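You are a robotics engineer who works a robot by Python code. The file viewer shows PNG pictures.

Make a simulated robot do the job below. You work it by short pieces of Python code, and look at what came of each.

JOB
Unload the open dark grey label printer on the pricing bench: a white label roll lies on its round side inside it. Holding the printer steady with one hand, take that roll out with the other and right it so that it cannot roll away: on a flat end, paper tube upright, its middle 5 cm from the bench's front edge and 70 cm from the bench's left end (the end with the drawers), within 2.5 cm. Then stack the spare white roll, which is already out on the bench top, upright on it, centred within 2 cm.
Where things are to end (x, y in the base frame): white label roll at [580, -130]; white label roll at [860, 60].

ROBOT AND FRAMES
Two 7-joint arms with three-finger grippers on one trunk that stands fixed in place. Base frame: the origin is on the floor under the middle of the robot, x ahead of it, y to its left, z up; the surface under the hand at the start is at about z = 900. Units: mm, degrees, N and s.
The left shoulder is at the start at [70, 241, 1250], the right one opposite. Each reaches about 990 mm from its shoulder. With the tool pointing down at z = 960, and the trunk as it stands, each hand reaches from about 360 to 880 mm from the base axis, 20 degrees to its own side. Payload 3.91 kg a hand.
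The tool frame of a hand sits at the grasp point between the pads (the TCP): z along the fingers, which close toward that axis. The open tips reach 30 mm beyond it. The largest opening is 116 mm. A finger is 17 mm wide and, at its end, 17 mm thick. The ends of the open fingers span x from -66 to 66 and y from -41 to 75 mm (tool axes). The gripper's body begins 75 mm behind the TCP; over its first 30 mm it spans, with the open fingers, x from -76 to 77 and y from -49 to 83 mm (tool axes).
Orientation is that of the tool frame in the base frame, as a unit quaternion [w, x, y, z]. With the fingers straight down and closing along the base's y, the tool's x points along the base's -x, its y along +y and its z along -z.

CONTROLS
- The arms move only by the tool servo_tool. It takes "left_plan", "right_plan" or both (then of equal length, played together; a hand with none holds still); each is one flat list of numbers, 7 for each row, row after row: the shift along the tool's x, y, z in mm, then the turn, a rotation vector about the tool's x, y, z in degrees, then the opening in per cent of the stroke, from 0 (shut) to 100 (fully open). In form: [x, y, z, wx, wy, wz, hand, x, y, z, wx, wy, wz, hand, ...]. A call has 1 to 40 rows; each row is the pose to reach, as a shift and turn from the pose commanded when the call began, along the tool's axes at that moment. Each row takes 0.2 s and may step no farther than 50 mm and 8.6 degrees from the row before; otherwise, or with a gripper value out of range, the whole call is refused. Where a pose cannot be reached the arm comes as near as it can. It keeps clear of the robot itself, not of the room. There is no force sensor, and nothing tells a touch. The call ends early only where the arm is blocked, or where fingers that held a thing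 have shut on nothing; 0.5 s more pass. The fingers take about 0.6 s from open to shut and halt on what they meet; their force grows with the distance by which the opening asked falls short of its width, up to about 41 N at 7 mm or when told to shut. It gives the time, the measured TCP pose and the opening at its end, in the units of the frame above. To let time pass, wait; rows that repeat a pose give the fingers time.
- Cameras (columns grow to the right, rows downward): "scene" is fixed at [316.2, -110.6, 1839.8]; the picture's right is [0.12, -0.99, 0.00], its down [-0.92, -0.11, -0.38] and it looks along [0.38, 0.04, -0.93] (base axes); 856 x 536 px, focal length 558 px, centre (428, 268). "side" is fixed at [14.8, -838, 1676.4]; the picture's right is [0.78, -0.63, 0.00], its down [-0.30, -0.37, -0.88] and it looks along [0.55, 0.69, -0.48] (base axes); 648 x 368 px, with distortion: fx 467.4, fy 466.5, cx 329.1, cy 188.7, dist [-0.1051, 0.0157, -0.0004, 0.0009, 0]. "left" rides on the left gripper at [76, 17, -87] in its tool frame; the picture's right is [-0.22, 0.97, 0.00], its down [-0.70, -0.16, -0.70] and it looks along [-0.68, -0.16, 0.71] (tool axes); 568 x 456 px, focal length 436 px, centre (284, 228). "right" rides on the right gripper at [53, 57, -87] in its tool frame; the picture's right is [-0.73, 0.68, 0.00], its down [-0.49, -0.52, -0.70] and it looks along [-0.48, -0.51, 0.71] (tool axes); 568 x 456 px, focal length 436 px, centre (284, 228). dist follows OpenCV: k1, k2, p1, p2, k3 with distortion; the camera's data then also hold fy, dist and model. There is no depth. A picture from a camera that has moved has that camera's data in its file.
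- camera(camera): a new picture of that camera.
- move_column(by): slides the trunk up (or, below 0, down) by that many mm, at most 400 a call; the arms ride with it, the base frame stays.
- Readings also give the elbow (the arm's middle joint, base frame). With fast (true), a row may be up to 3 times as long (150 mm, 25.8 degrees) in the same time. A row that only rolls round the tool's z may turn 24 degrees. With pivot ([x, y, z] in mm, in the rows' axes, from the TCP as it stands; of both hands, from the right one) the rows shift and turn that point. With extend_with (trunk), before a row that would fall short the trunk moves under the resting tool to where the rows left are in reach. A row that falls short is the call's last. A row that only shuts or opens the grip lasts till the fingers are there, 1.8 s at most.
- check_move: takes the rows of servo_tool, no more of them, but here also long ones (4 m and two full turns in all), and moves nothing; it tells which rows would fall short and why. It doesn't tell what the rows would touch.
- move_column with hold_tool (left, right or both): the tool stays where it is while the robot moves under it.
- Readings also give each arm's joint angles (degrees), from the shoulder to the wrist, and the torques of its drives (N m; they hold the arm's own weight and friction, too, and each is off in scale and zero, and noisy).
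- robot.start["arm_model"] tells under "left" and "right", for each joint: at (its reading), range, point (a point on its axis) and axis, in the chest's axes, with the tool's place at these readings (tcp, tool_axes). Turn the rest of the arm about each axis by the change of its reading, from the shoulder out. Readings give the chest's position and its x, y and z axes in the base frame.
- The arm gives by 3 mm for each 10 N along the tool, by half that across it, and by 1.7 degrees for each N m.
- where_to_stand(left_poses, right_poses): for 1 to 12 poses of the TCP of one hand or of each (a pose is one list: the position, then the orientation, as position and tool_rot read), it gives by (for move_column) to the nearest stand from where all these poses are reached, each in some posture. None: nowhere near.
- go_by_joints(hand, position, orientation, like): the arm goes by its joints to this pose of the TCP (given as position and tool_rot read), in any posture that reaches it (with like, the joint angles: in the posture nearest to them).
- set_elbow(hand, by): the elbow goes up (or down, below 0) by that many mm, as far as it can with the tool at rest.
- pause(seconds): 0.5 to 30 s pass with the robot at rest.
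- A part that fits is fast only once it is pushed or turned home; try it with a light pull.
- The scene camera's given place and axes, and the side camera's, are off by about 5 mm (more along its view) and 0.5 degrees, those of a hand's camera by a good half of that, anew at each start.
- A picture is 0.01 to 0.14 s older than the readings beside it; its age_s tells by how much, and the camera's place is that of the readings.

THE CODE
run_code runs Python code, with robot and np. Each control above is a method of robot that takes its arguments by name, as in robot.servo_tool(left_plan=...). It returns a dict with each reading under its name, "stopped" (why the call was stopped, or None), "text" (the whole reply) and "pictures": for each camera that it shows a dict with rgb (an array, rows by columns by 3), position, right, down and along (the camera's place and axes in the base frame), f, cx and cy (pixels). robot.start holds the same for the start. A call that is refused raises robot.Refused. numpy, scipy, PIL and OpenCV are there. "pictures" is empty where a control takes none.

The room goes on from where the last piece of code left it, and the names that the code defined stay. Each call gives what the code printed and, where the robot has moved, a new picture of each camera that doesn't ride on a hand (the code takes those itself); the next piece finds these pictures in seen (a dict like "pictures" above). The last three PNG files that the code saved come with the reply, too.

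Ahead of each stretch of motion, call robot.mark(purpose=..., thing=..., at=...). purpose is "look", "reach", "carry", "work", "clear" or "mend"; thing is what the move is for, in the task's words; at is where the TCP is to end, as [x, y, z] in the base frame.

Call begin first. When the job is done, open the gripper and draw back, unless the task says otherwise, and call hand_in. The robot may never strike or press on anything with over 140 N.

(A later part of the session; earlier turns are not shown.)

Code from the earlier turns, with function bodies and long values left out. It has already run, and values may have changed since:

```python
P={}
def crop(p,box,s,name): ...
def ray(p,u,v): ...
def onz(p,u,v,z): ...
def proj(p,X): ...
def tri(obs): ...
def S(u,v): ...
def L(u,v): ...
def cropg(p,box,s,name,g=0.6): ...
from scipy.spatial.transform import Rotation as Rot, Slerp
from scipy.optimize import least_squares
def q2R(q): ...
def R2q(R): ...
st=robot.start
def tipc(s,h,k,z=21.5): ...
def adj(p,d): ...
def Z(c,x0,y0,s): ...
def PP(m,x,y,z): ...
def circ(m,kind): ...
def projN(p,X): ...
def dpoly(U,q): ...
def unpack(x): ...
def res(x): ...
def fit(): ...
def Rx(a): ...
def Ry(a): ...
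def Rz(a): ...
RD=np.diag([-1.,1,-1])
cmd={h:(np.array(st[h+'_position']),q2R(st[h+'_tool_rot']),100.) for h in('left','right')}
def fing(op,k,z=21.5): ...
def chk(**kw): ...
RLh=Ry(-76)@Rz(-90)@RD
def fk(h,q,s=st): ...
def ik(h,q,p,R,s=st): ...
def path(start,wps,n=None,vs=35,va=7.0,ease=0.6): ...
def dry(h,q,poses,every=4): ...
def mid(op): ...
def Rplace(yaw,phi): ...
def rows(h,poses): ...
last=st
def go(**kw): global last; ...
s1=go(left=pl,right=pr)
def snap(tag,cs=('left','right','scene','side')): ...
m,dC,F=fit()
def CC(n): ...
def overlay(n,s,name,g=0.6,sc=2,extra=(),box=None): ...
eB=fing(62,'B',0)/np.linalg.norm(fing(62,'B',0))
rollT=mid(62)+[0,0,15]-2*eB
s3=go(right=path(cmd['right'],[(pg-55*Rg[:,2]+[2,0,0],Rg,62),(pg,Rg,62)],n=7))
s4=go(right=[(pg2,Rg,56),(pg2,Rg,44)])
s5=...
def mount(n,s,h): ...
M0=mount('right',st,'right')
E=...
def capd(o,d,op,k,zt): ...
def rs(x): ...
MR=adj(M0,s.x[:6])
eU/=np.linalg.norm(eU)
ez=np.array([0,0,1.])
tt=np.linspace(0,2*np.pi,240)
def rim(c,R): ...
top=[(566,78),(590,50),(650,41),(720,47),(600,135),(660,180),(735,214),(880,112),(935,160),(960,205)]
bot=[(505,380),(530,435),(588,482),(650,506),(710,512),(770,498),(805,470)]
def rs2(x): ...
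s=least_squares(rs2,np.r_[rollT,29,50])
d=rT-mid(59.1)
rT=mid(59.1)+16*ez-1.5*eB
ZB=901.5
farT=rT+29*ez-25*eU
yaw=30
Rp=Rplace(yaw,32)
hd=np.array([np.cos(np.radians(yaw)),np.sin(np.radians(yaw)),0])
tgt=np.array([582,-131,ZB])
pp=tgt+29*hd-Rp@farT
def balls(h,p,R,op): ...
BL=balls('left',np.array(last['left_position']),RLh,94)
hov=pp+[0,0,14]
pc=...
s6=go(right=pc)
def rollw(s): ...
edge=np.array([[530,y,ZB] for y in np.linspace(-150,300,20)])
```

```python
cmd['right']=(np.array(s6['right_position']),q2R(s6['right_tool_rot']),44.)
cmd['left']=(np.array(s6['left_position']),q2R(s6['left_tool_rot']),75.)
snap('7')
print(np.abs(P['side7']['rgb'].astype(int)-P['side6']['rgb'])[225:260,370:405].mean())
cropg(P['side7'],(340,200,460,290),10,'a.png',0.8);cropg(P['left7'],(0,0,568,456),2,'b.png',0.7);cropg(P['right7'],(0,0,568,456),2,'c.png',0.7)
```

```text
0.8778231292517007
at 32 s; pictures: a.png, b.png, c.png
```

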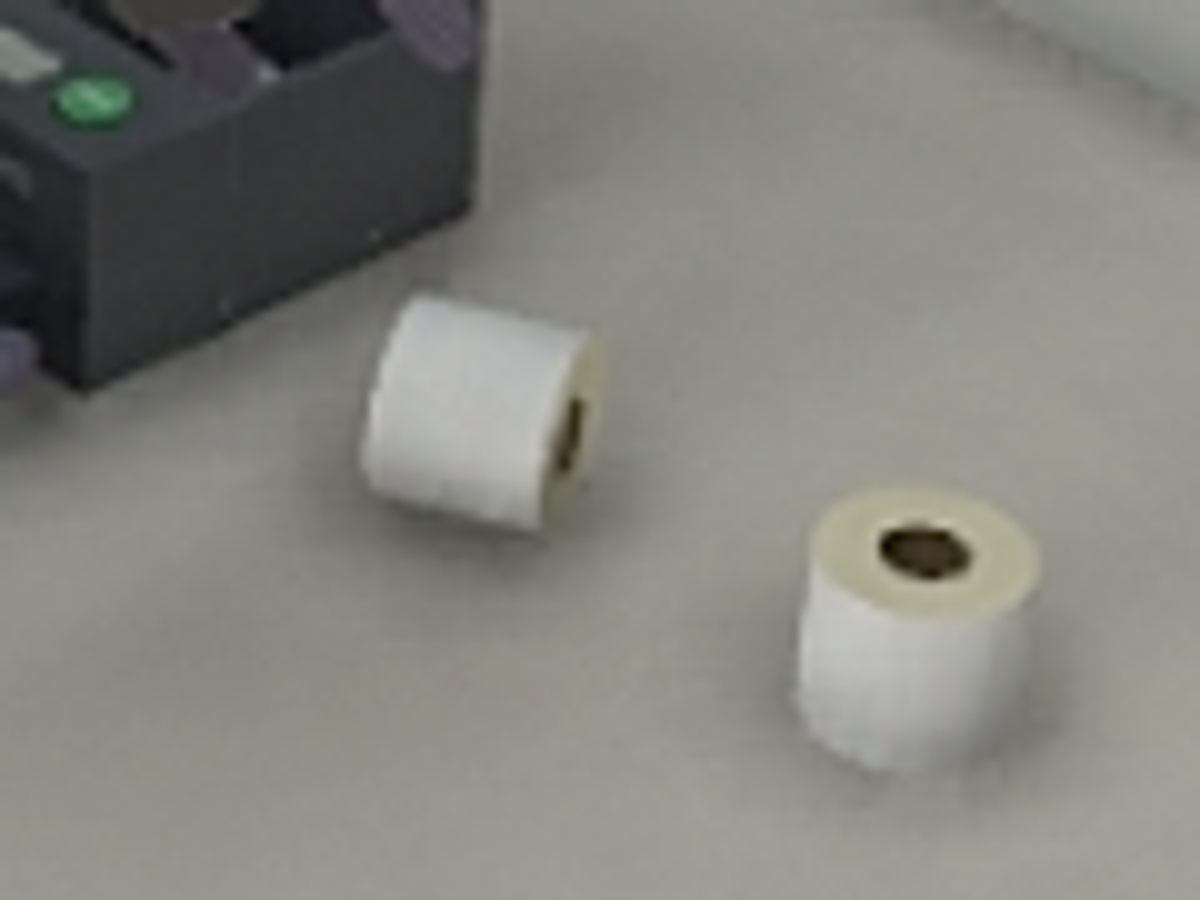

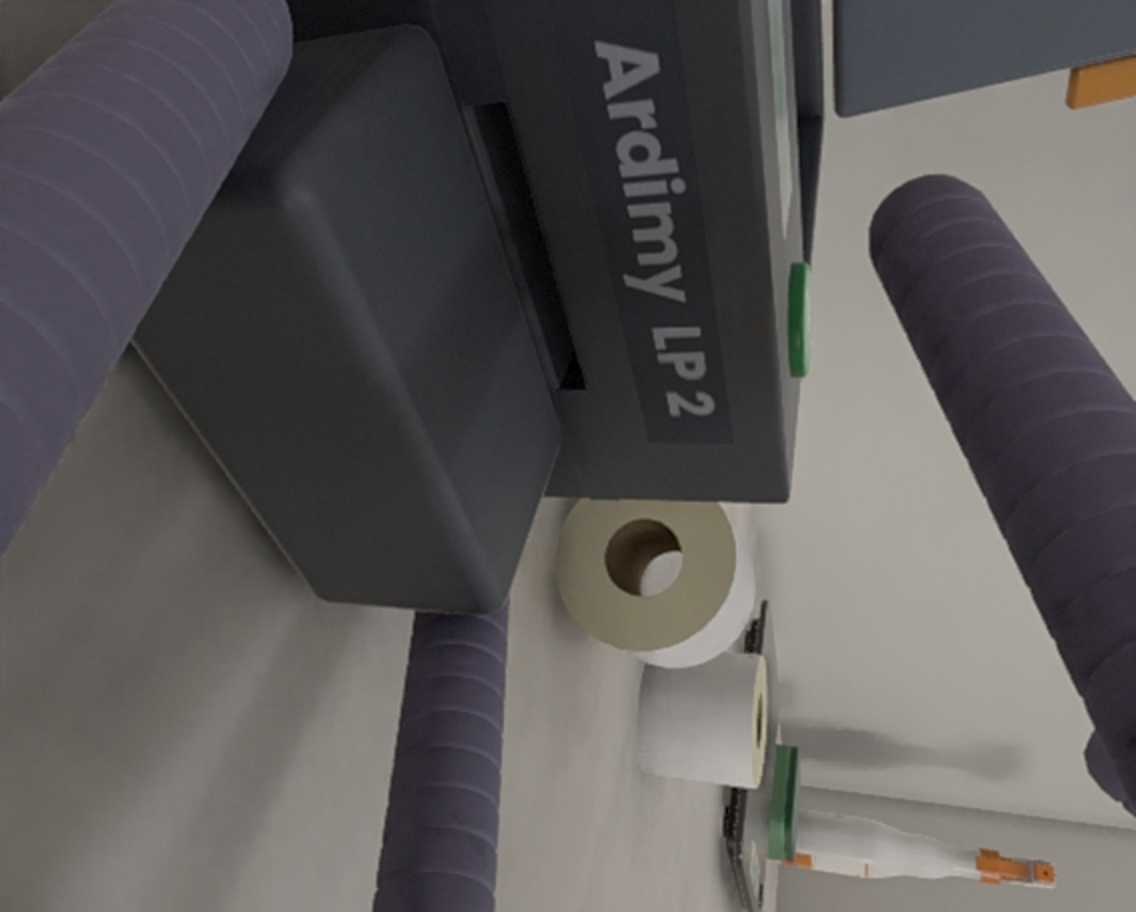

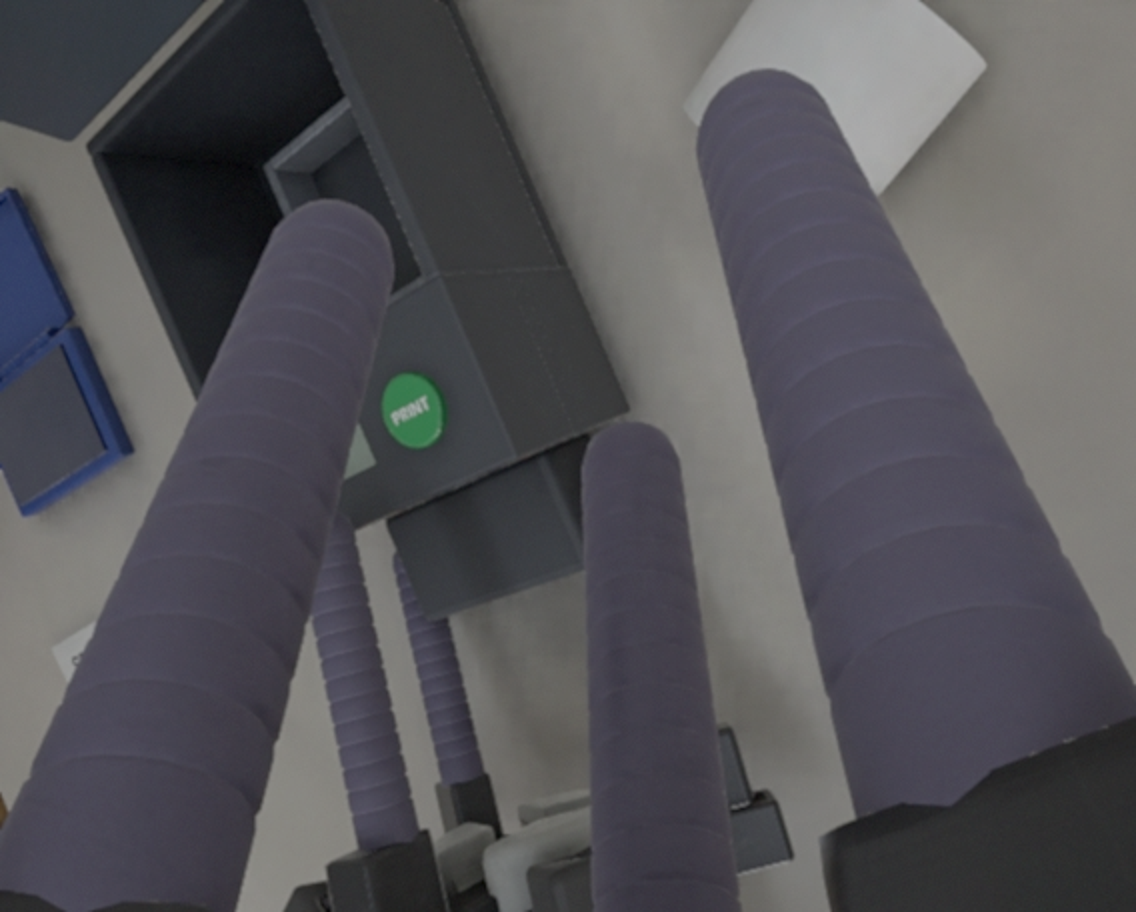

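```python
D10=Z('side7',340,200,10);A7=Z('left7',0,0,2);B7=Z('right7',0,0,2)
def refine(n,obs):
    p0=CC(n)
    s=least_squares(lambda d:np.r_[d/[2,2,2,.2,.2,.2]*.7,np.ravel([proj(adj(p0,d),X)-np.array(uv)/2 for X,uv in obs])],np.zeros(6)); print(n,s.x.round(2),s.fun[6:].round(1)); return adj(p0,s.x)
W,D,H=m['W'],m['D'],m['H']
C7={'side7':CC('side7'),
'left7':refine('left7',[(PP(m,0,-W,H),(789,503)),(PP(m,D,-W,H),(823,118)),(PP(m,-m['td'],-m['tW'],m['tH']),(503,615)),(PP(m,-m['td'],-m['tW'],0),(319,601)),([m['sx'],m['sy'],m['z0']+m['Ls']],(760,720))]),
'right7':refine('right7',[(PP(m,0,-W,H),(517,459)),(PP(m,D,W,H),(86,148)),(PP(m,0,-W,0),(630,411)),(F[0]-[.9,0,0],(410,410)),(F[2]-[.9,0,0],(358,424)),(F[3]-[.9,0,0],(375,464)),(PP(m,-m['td'],m['tW'],m['tH']),(428,622))])}
near=[A7(557,565),A7(575,615),A7(640,651),A7(700,632),A7(736,560),A7(720,505),A7(580,502),D10(362,450),D10(380,365),D10(412,300),B7(683,107),B7(715,55),B7(750,3)]
far=[A7(755,590),A7(730,645),A7(680,668),D10(541,480),D10(560,390),D10(590,333),D10(611,365),D10(590,470),D10(548,530),B7(987,66),B7(940,125),B7(882,192)]
def rim2(x,sg):
    a=np.radians(x[3]); ax=np.array([np.cos(a),np.sin(a),0]); b=np.array([-ax[1],ax[0],0])
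    return x[:3]+sg*x[5]/2*ax+x[4]*(np.outer(np.cos(tt),b)+np.outer(np.sin(tt),ez))
def rs3(x):
    r=[]
    for o,sg in((near,-1),(far,1)):
        X=rim2(x,sg)
        r+=[dpoly(projN(C7[c],X),np.array([u,v])) for c,u,v in o]
    r+=list(proj(C7['left7'],rim2(x,-1)[:-1].mean(0))-np.array([643,558])/2)+list(proj(C7['side7'],rim2(x,1)[:-1].mean(0))-D10(570,436)[1:])
    return np.array(r)
s=least_squares(rs3,[812,-105,930,-62,29,50],loss='soft_l1'); print(s.x.round(1),s.fun.round(1)); xr=s.x
ex=[rim2(xr,1),rim2(xr,-1)]
overlay('side7',s6,'a.png',0.8,10,extra=ex,box=(340,200,460,290))
```

```text
left7 [-2.65 -0.74 -0.13 -0.28  0.12  0.2 ] [-0.1 -0.4  0.3  0.4 -0.3  0.2  0.  -0.4  0.2  0.5]
right7 [ 0.39 -1.33 -1.23 -0.14 -0.08  0.22] [ 0.  -0.3  0.1  0.8  0.1  0.8  1.8  2.6 -1.7 -6.2  0.2  1.7 -0.6  0.6]
[ 812.1 -101.6  927.4  -76.1   30.5   31.4] [ 1.2  1.5 -1.8 -1.4  2.5  1.7 -1.1  1.4  1.9  2.7 22.   0.  31.1 -2.1  0.3  3.7 -1.6 -2.6  1.6  2.5  2.4  1.8 36.7  0.1 42.6  1.2 -1.2 -3.9  0.4]
at 32 s; pictures: a.png
```

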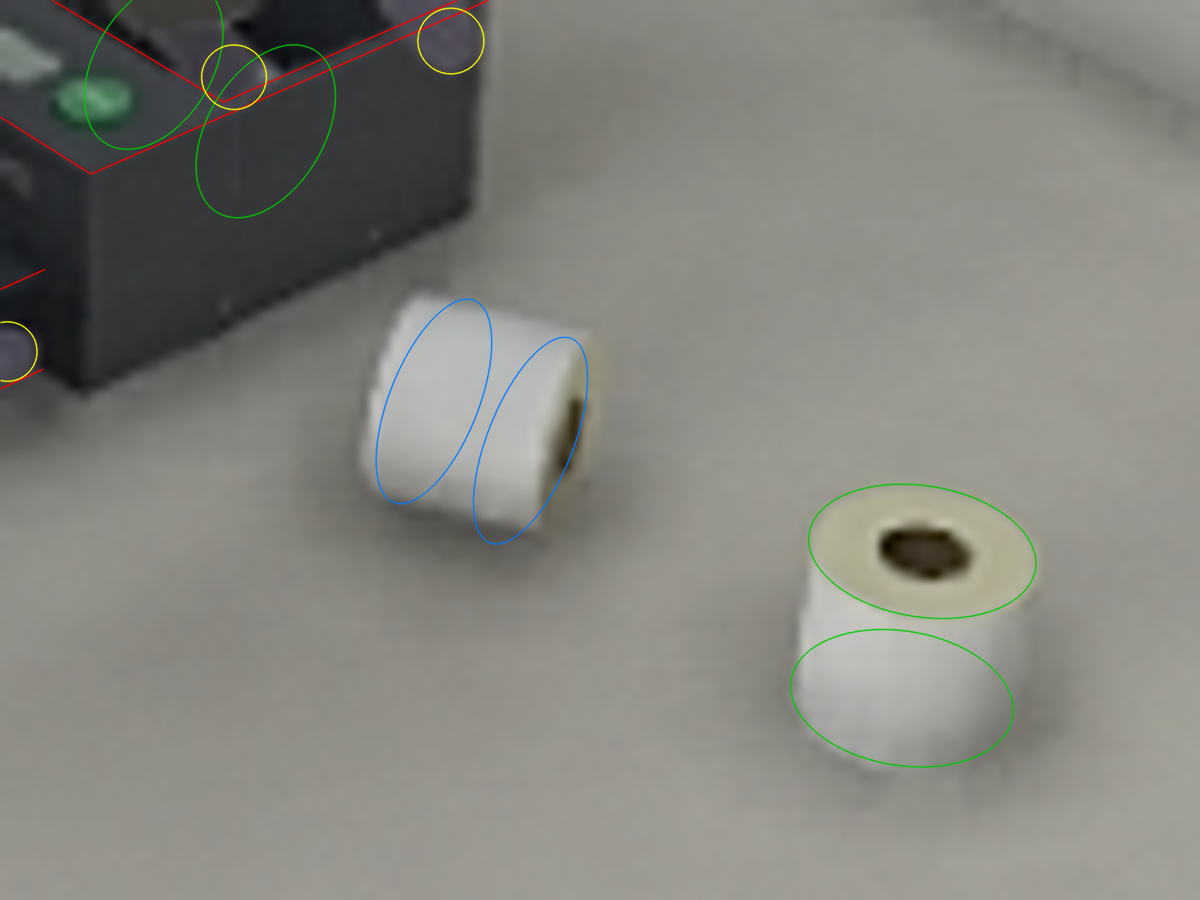

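```python
C7['right7']=refine('right7',[(PP(m,0,-W,H),(517,459)),(PP(m,D,W,H),(86,148)),(PP(m,0,-W,0),(630,411)),(PP(m,-m['td'],m['tW'],m['tH']),(428,622))])
near=near[:10]+[B7(683,107),B7(697,124)]; far=far[:9]+[B7(987,66),B7(955,30),B7(922,1)]
s=least_squares(rs3,[812,-105,930,-58,29,50],loss='soft_l1'); print(s.x.round(1),s.fun.round(1)); xr=s.x
ex=[rim2(xr,1),rim2(xr,-1)]
overlay('side7',s6,'a.png',0.8,10,extra=ex,box=(340,200,460,290));overlay('right7',s6,'b.png',0.7,extra=ex);overlay('left7',s6,'c.png',0.7,5,extra=ex,box=(240,220,420,420))
```

```text
right7 [ 0.15 -0.97 -0.86 -0.12 -0.05  0.15] [ 0.2 -0.7  0.1 -0.   0.3  0.6 -0.7  0.3]
[ 813.7 -102.4  929.2  -64.1   28.7   50.6] [ 0.1  0.6 -0.2 -0.1  0.6  0.3  0.1  0.5  0.3  0.2  1.7 -0.3 -0.  -0.1 -0.8  0.2  0.5  0.6  0.2  0.1 -0.4  1.1  0.5  0.   0.7 -0.5  0.5  0.1]
at 32 s; pictures: a.png, b.png, c.png
```

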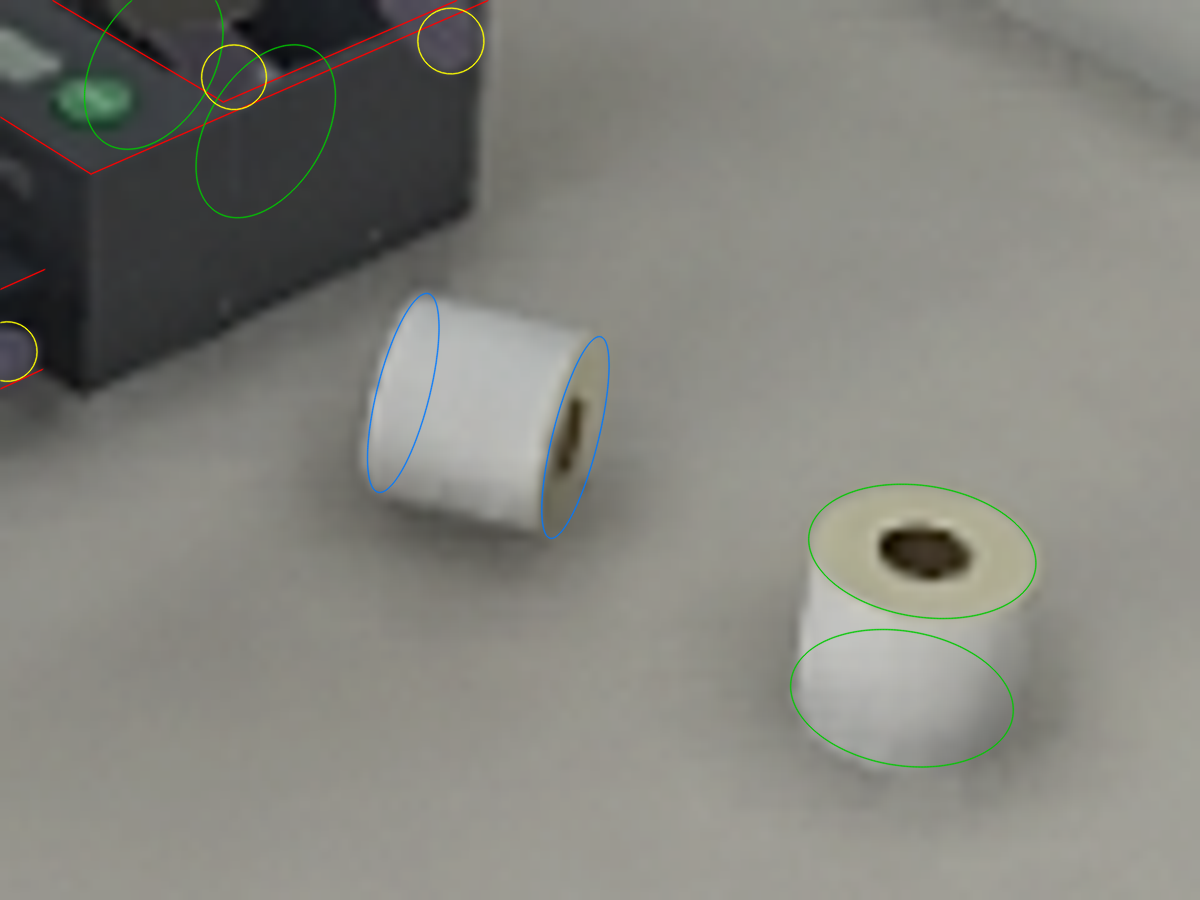

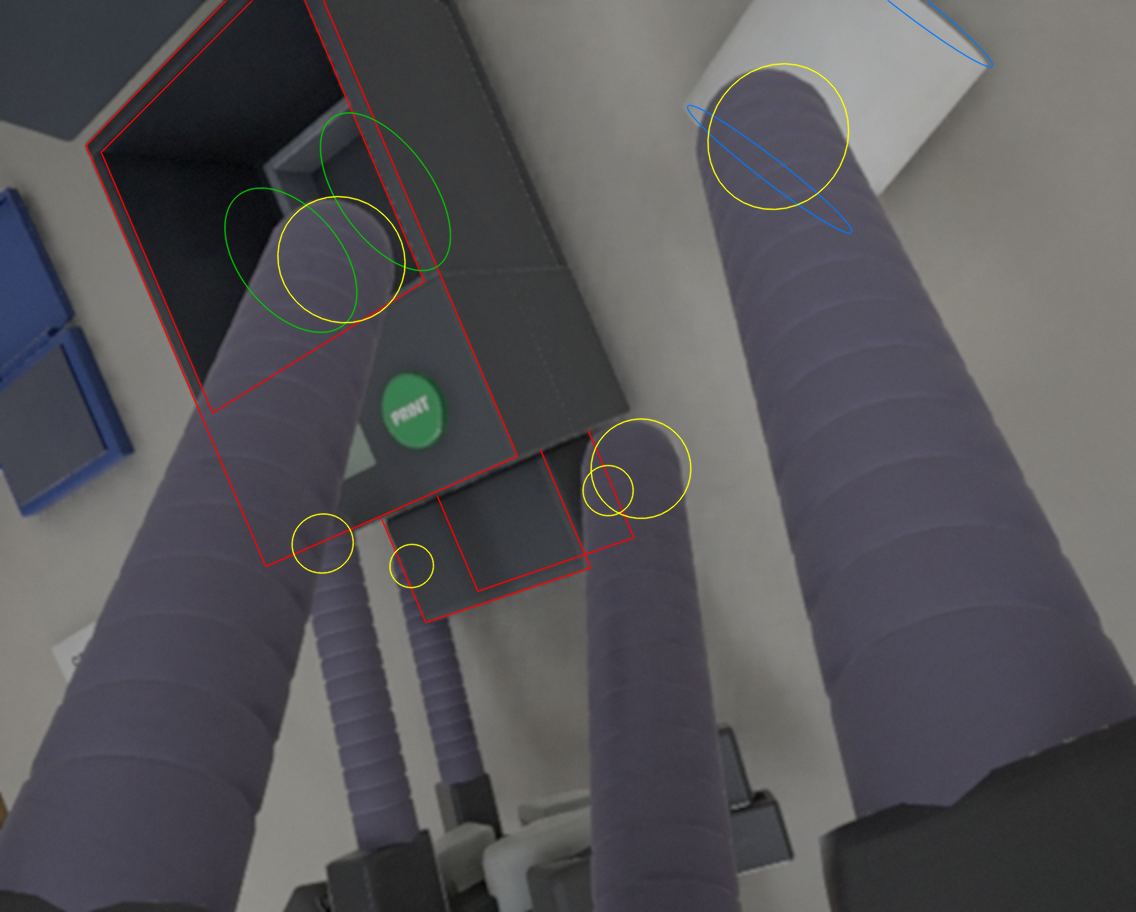

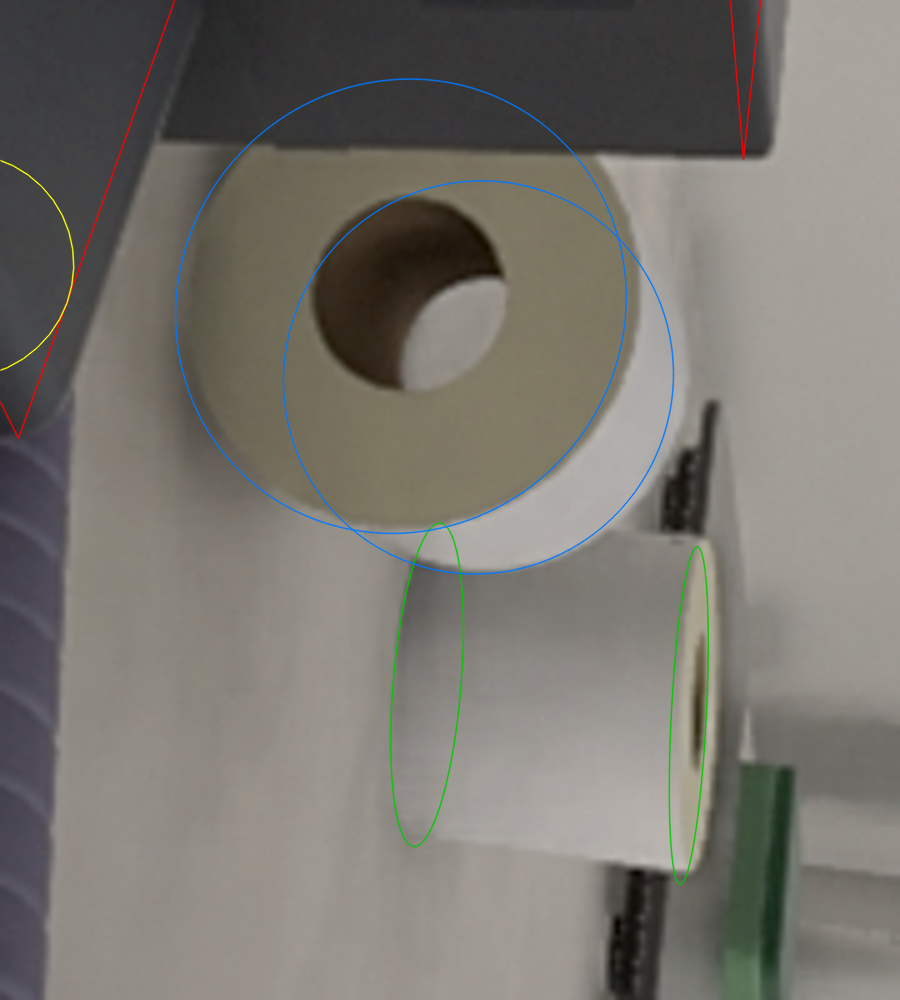

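```python
def go(**kw):
    global last
    r=robot.servo_tool(**{h+'_plan':rows(h,v) for h,v in kw.items()})
    for h,v in kw.items():
        p,R,g=v[-1]; cmd[h]=(np.array(p,float),R,g)
        print(h,'err',(np.array(r[h+'_position'])-p).round(1),np.degrees(Rot.from_matrix(q2R(r[h+'_tool_rot'])@R.T).as_rotvec()).round(2))
        if r['stopped']: cmd[h]=(np.array(r[h+'_position']),q2R(r[h+'_tool_rot']),g)
    print(r['stopped']); print('\n'.join(l for l in r['text'].split('\n') if any(l.startswith(h) for h in kw) or l.startswith('time'))); last=r; return r
ZB=900.7
Re=Rz(xr[3]-90)@RD@Ry(3); 
if Re[0,2]<0: Re=Rz(xr[3]-90)@RD@Ry(-3)
print(Re.round(2))
rT=np.array([0,8.1,29.5]); pe=np.array([xr[0],xr[1],929.4])-Re@rT; print(pe)
pz=path(cmd['right'],[(pe-68*Re[:,2],Re,76),(pe,Re,76)])
for p,R,g in pz:
    X,r_=balls('right',p,R,g*1.16); print(p.round(),(np.linalg.norm(X[:,None]-BL[0],axis=2)-r_[:,None]-BL[1]).min().round(),(X[:,2]-r_).min().round(),(X[:,1]+r_).max().round())
r=chk(right=pz)
if 'every row' in r['text']:
    robot.mark(purpose='mend',thing='fallen white label roll',at=[float(a) for a in pe.round()])
    s8=go(right=pz); snap('8')
    overlay('side8',s8,'a.png',0.8,10,extra=ex,box=(340,200,460,290));overlay('right8',s8,'b.png',0.7,extra=ex);overlay('left8',s8,'c.png',0.7,5,extra=ex,box=(240,220,460,420))
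```

```text
[[ 0.9   0.44  0.05]
 [ 0.44 -0.9   0.02]
 [ 0.05  0.   -1.  ]]
[808.78710441 -95.8077316  958.85957128]
[ 761.  -83. 1083.] 114.0 1038.0 -32.0
[ 771.  -87. 1081.] 121.0 1035.0 -33.0
[ 781.  -91. 1075.] 124.0 1030.0 -33.0
[ 790.  -93. 1067.] 127.0 1023.0 -32.0
[ 797.  -96. 1056.] 124.0 1014.0 -30.0
[ 802.  -97. 1043.] 120.0 1005.0 -27.0
[ 805.  -97. 1028.] 116.0 995.0 -23.0
[ 808.  -97. 1003.] 104.0 971.0 -22.0
[809. -96. 974.] 93.0 942.0 -22.0
[809. -96. 959.] 90.0 927.0 -21.0
every row is in reach
right err [1.2 1.3 0.3] [-0.06 -0.19 -0.09]
None
time: 36.7
right_position: [810.0, -94.5, 959.2]
right_tool_rot: [-0.005, 0.974, 0.223, 0.027]
right_opening: 87.3
right_joint angles: [99.7, 2.1, 42.6, 38.2, 111.8, 81.0, -24.8]
right_joint torques: [33.19, 2.12, 6.07, -8.14, 0.19, -0.42, -0.07]
right_elbow: [436.1, -230.0, 1287.7]
right joints allow a turn about the tool's z of: [200.0, -140.0]
at 37 s; pictures: scene, side, a.png, b.png, c.png
```

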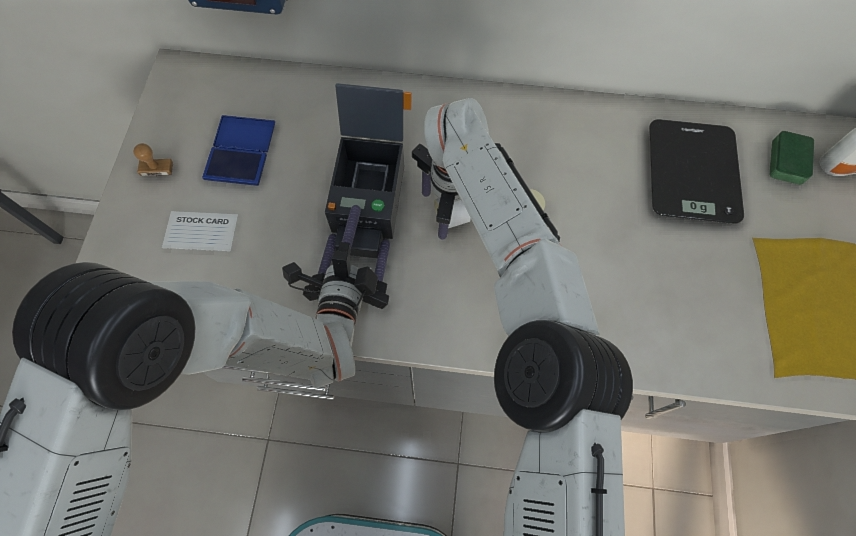

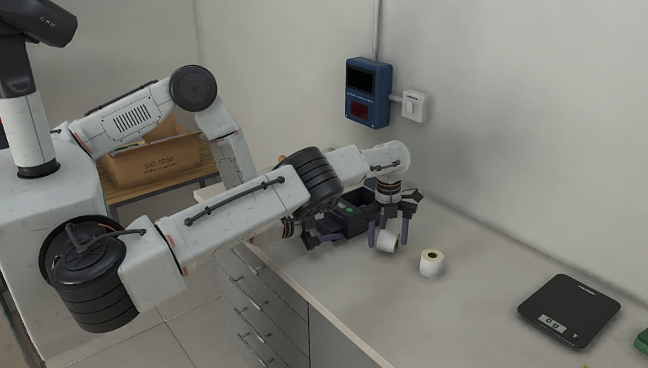

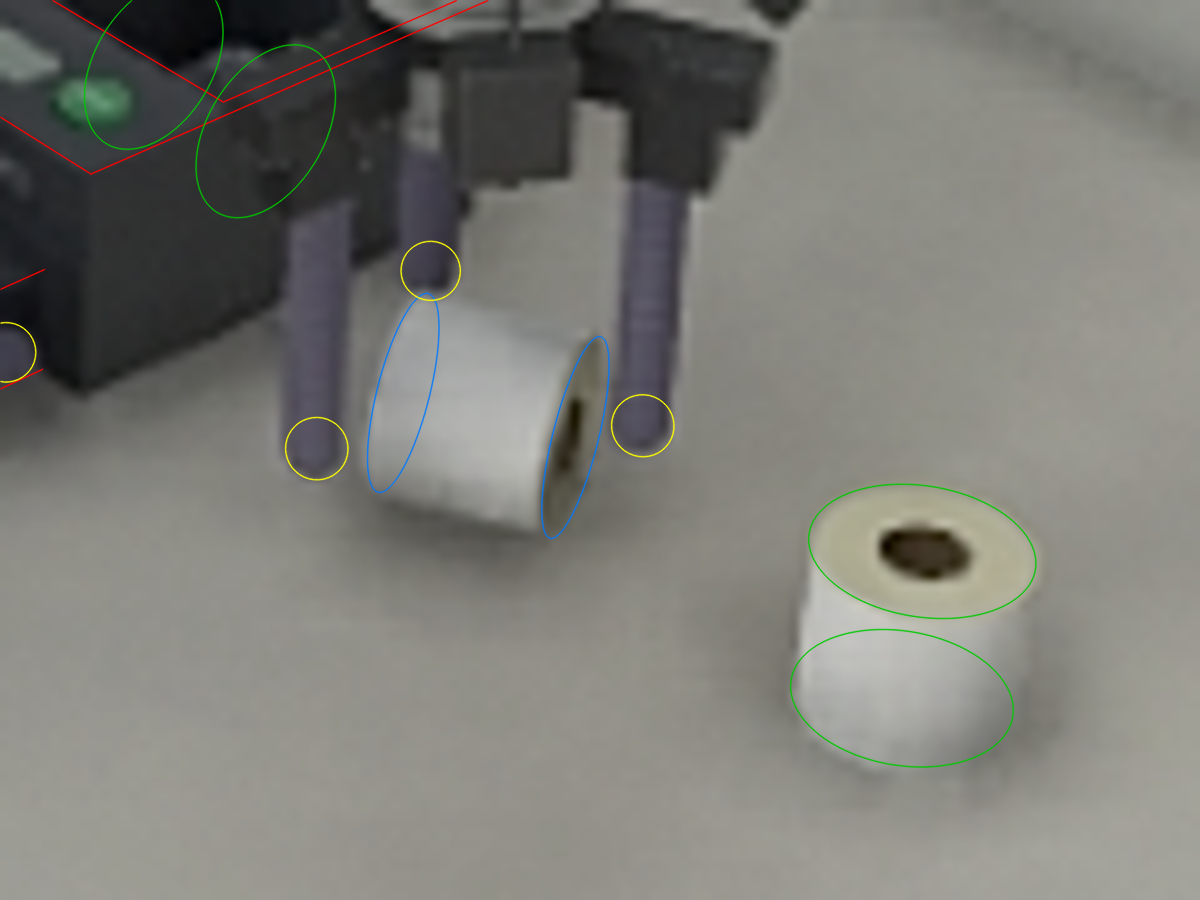

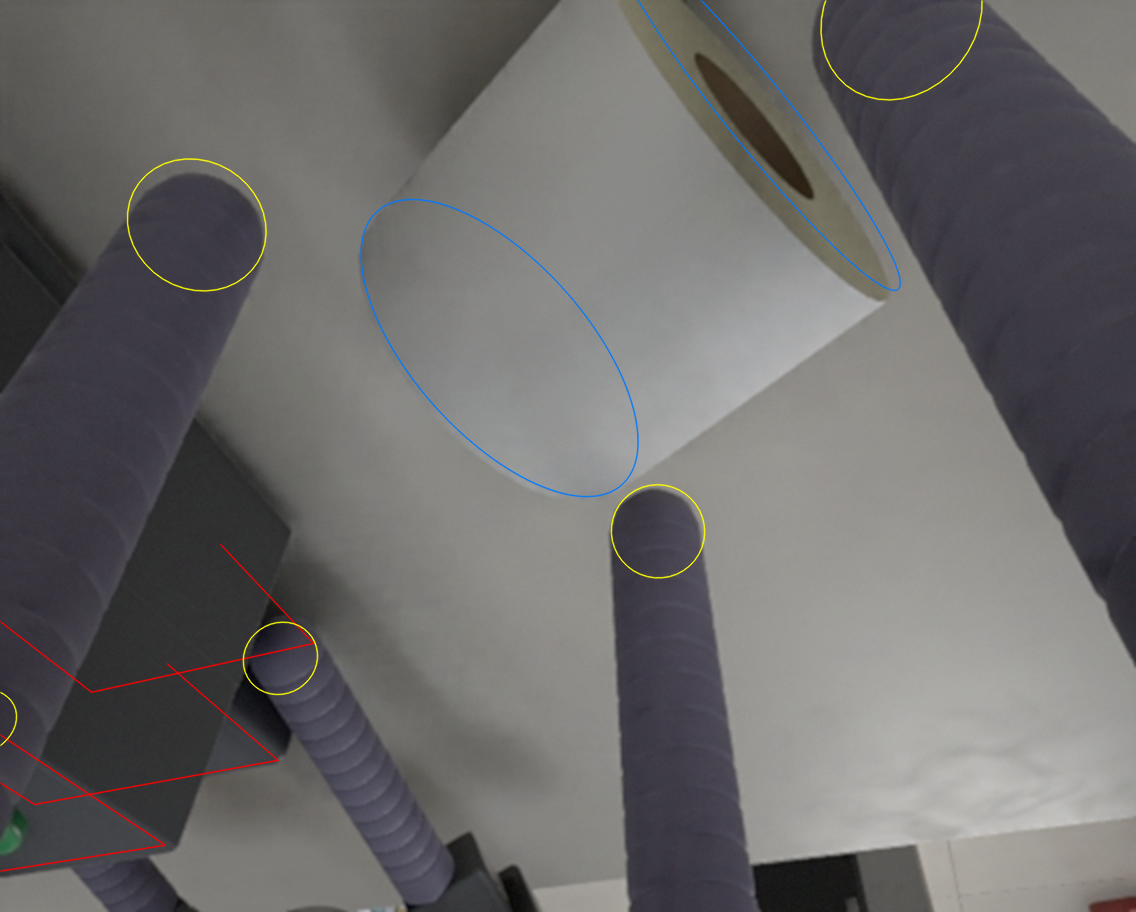

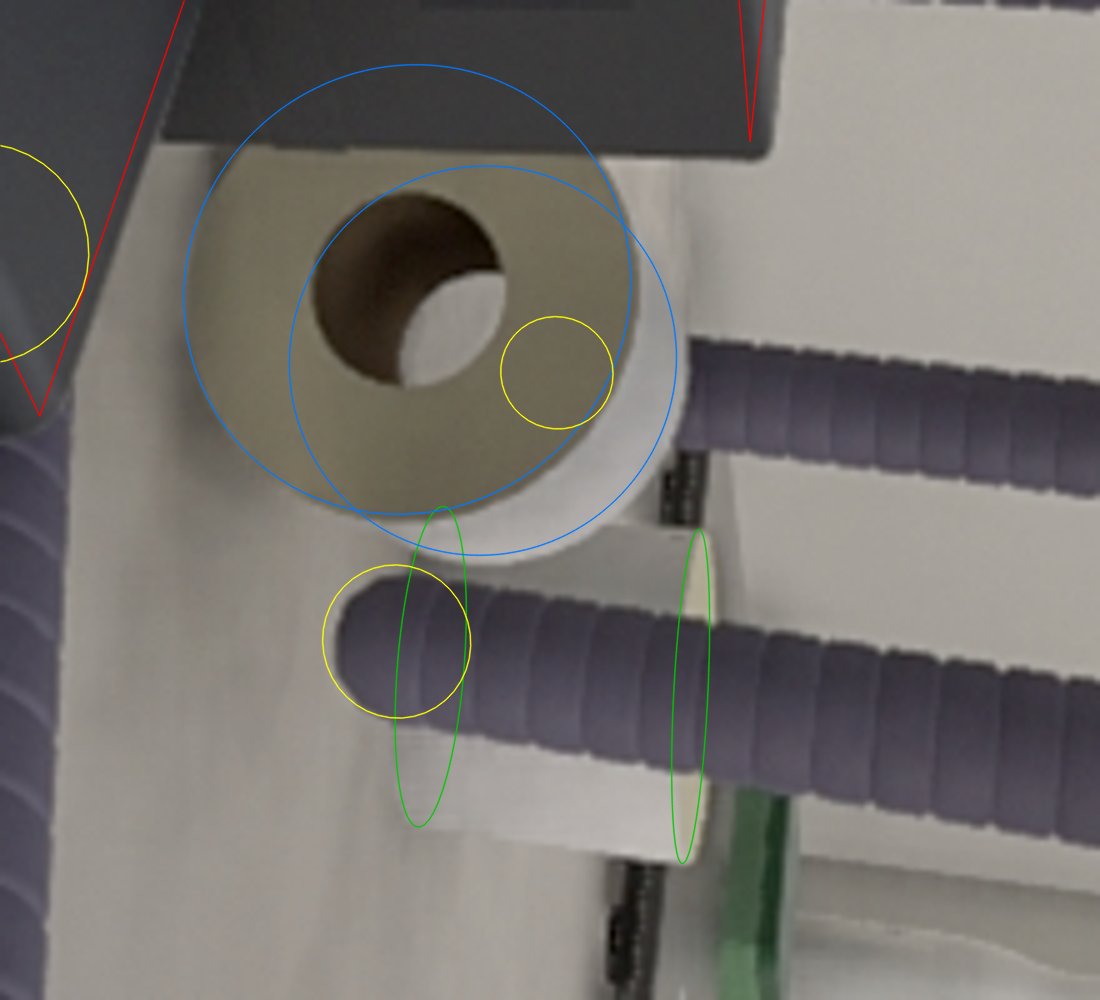

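```python
def rimT(x,sg,R=28.7,L=50.4):
    Q=Rx(x[3])@Rz(x[4]); return x[:3]+(sg*L/2*np.array([0,1,0])+R*np.c_[np.cos(tt),0*tt,np.sin(tt)])@Q.T
def fitT(top,bot,hole,x0_):
    def f(x):
        r=[x[3]*.3,x[4]*.3]
        for o,sg,R in((top,1,28.7),(bot,-1,28.7),(hole,1,12.4)):
            U=projN(MR,rimT(x,sg,R)); r+=[dpoly(U,np.array(a)/2) for a in o]
        return np.array(r)
    s=least_squares(f,x0_,loss='soft_l1'); print(s.x.round(1),s.fun.round(1)); return s.x
xT=fitT([(620,5),(680,105),(770,212),(850,285),(884,300),(870,240),(790,120),(690,3)],[(358,265),(385,207),(400,375),(470,455),(540,492),(610,494)],[(696,54),(813,198),(745,135),(770,120)],[0,8,31,0,0])
```

```text
[-1.4  8.5 32.3 -0.4  0.3] [-0.1  0.1  0.1 -1.4 -0.3  0.5  0.   0.2  0.5 -0.2  0.6 -1.   0.3 -1.3  0.3 -1.1  0.8  0.6  0.9  0.5]
at 37 s; pictures: none, as the robot has not moved
```

```python
pe2=pe+Re@np.array([-1.2,0.3,18])
robot.mark(purpose='mend',thing='fallen white label roll',at=[float(a) for a in pe2.round()])
s9=go(right=[(pe+0.6*(pe2-pe),Re,73),(pe2,Re,70),(pe2,Re,62),(pe2,Re,48)])
snap('9')
cropg(P['right9'],(0,0,568,456),2,'a.png',0.7);cropg(P['left9'],(240,220,460,420),5,'b.png',0.7);cropg(P['side9'],(340,200,460,290),10,'c.png',0.8)
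```

```text
right err [ 0.1  1.4 -0.6] [0.2  0.22 0.03]
None
time: 39.5
right_position: [808.8, -94.8, 940.2]
right_tool_rot: [-0.008, 0.974, 0.224, 0.024]
right_opening: 62.1
right_joint angles: [97.7, 1.8, 42.8, 36.9, 111.7, 80.2, -25.0]
right_joint torques: [32.5, 1.88, 5.82, -7.68, 0.28, -0.34, -0.1]
right_elbow: [438.4, -232.3, 1275.8]
right joints allow a turn about the tool's z of: [200.0, -140.0]
at 40 s; pictures: scene, side, a.png, b.png, c.png
```

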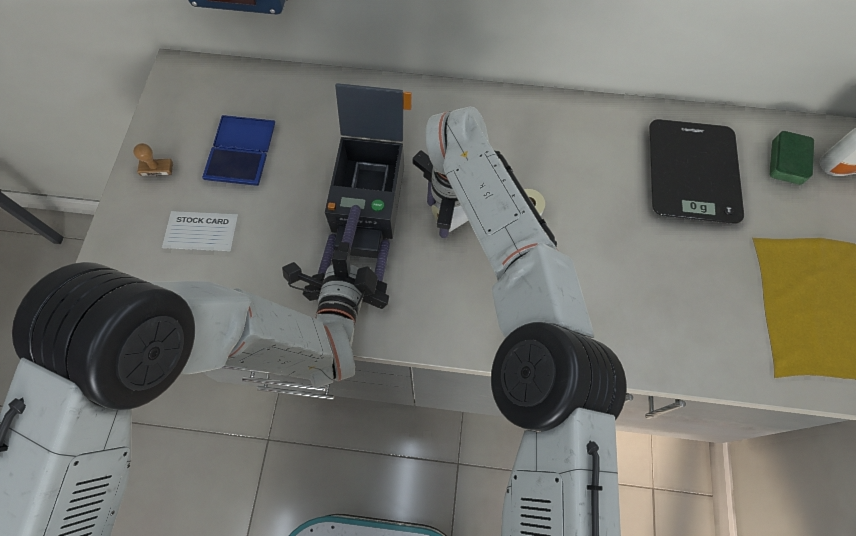

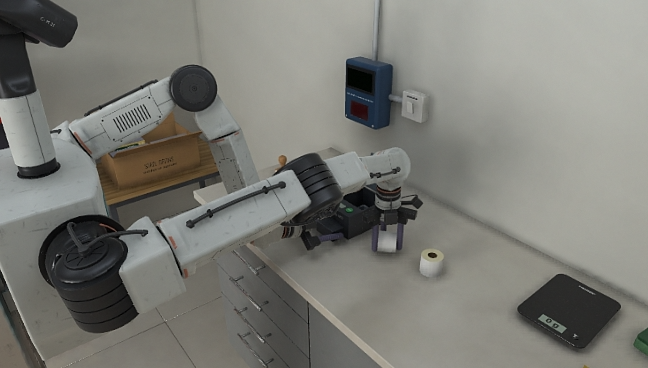

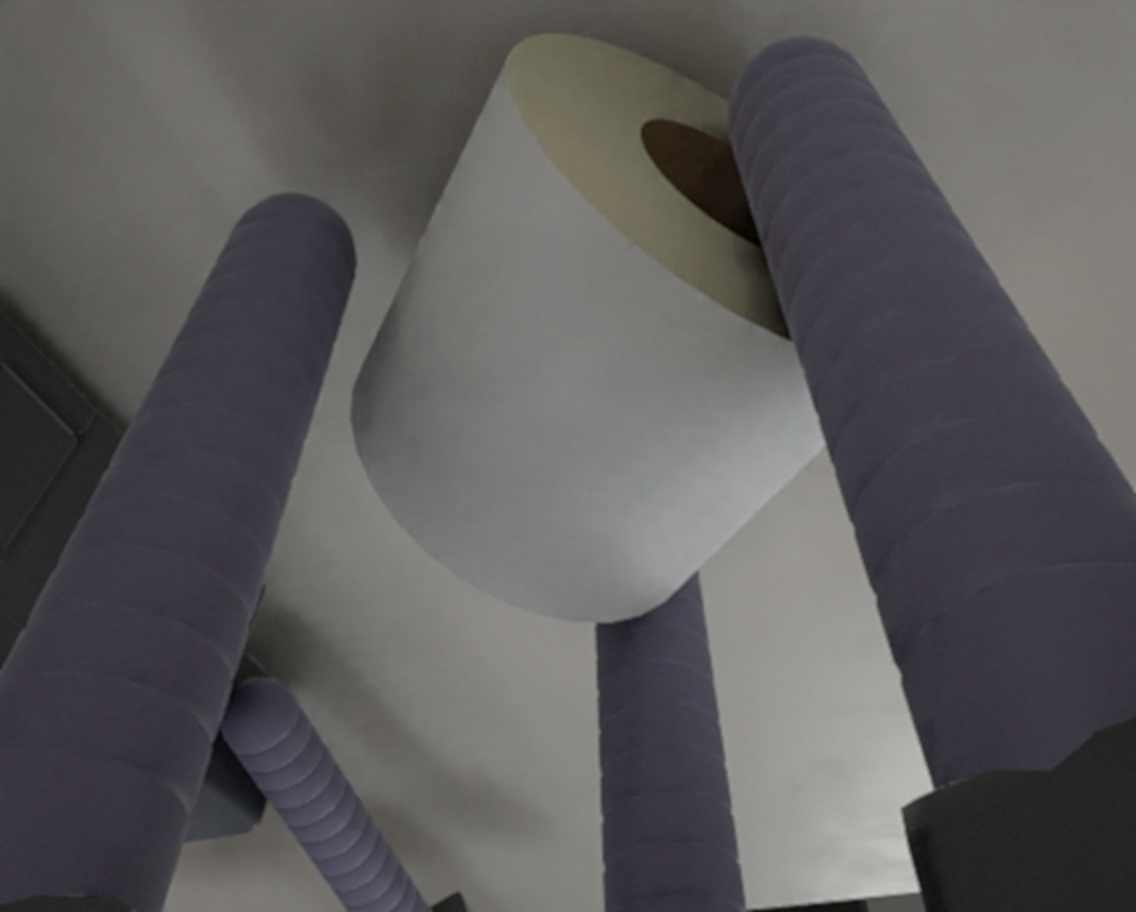

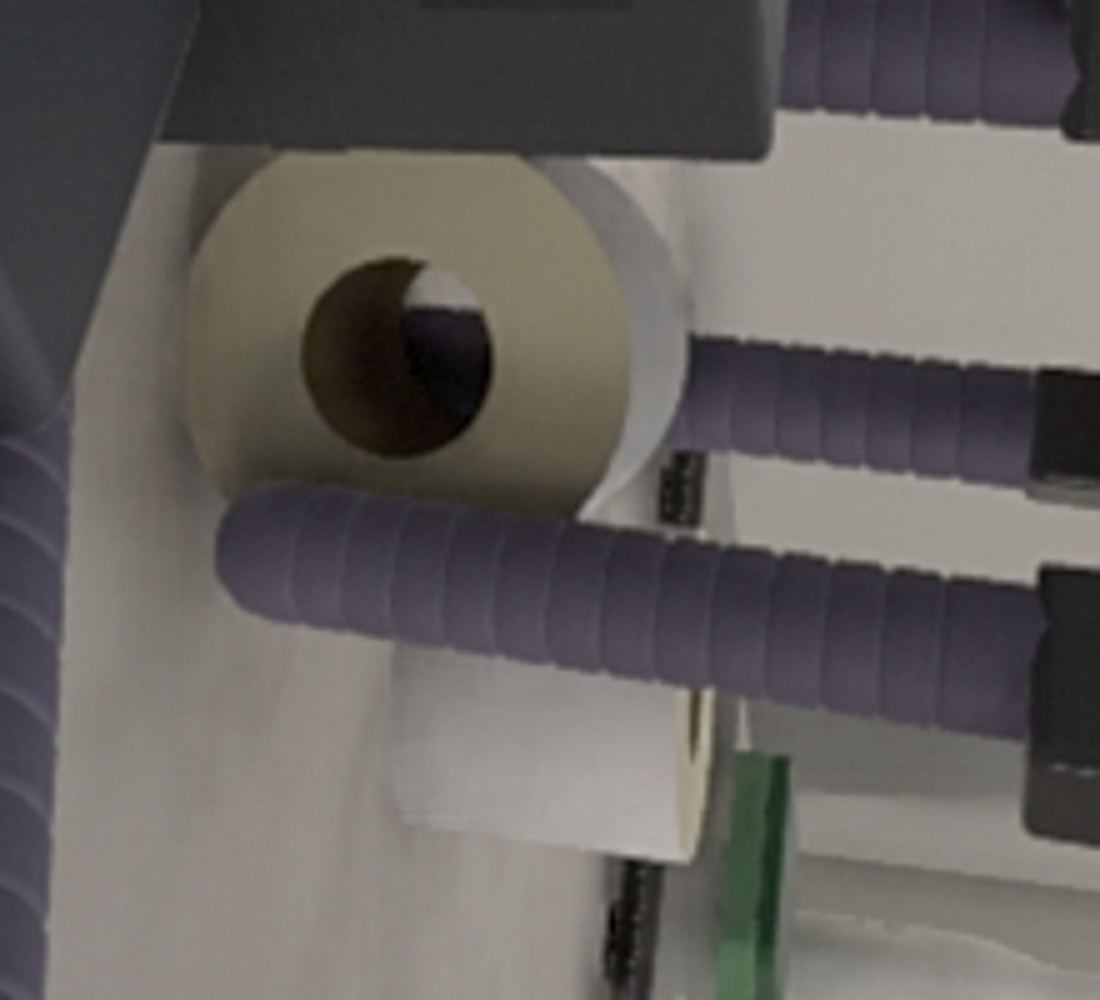

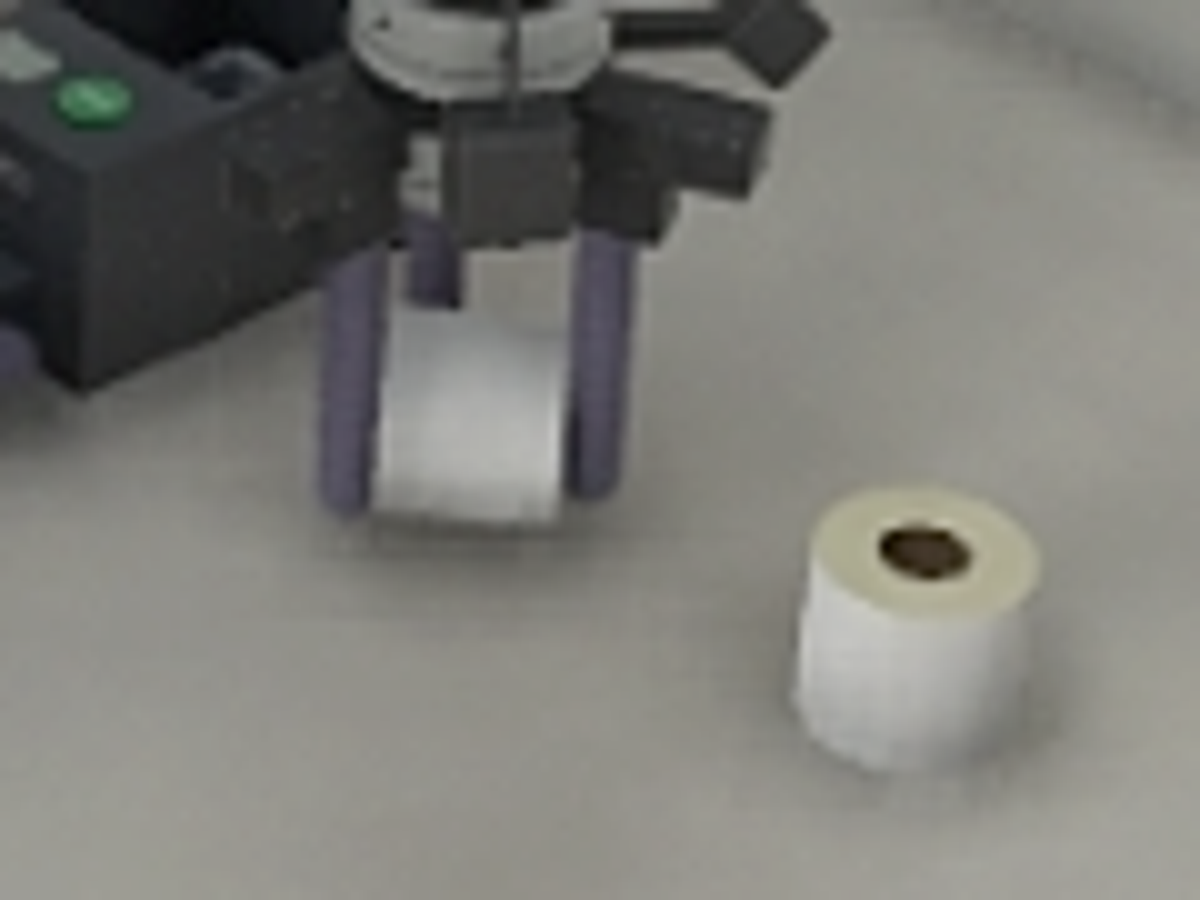

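```python
def fitT(top,bot,hole,x0_):
    def f(x):
        r=[(x[3]-x0_[3])*.1,(x[4]-x0_[4])*.1]
        for o,sg,R in((top,1,28.7),(bot,-1,28.7),(hole,1,12.4)):
            U=projN(MR,rimT(x,sg,R)); r+=[dpoly(U,np.array(a)/2) for a in o]
        return np.array(r)
    s=least_squares(f,x0_,loss='soft_l1'); print(s.x.round(1),s.fun.round(1)); return s.x
xT=fitT([(506,62),(550,33),(640,56),(725,100),(535,135),(620,232),(700,292),(790,340)],[(351,410),(380,500),(460,578),(540,614),(600,623),(655,608)],[(641,132),(665,119),(728,144),(680,190),(755,243)],[0,8,14,0,-20])
def rel(xT,op):
    Q=Rx(xT[3])@Rz(xT[4])
    for k in 'ABC': print(k,(Q.T@(fing(op,k,23.5)-xT[:3])).round(1))
rel(xT,62.1)
snap('10',('right',)); r=robot.camera(camera='right'); print(r['text'][:1500])
cropg(P['right10'],(0,0,568,456),2,'a.png',0.7)
```

```text
[ -2.8   5.9  13.4   0.  -14.8] [ 0.   0.5 -1.3 -0.5  0.5  0.2  0.8 -0.7 -0.6 -0.2 -0.3 -0.1  0.5  0.9 -0.2 -0.6  0.5  0.6  0.2  1.   0.5]
A [-5.9 33.2 10. ]
B [ 42.4 -15.4  10.1]
C [-23.9 -32.9  10.1]
taken
at 42 s; pictures: a.png
```

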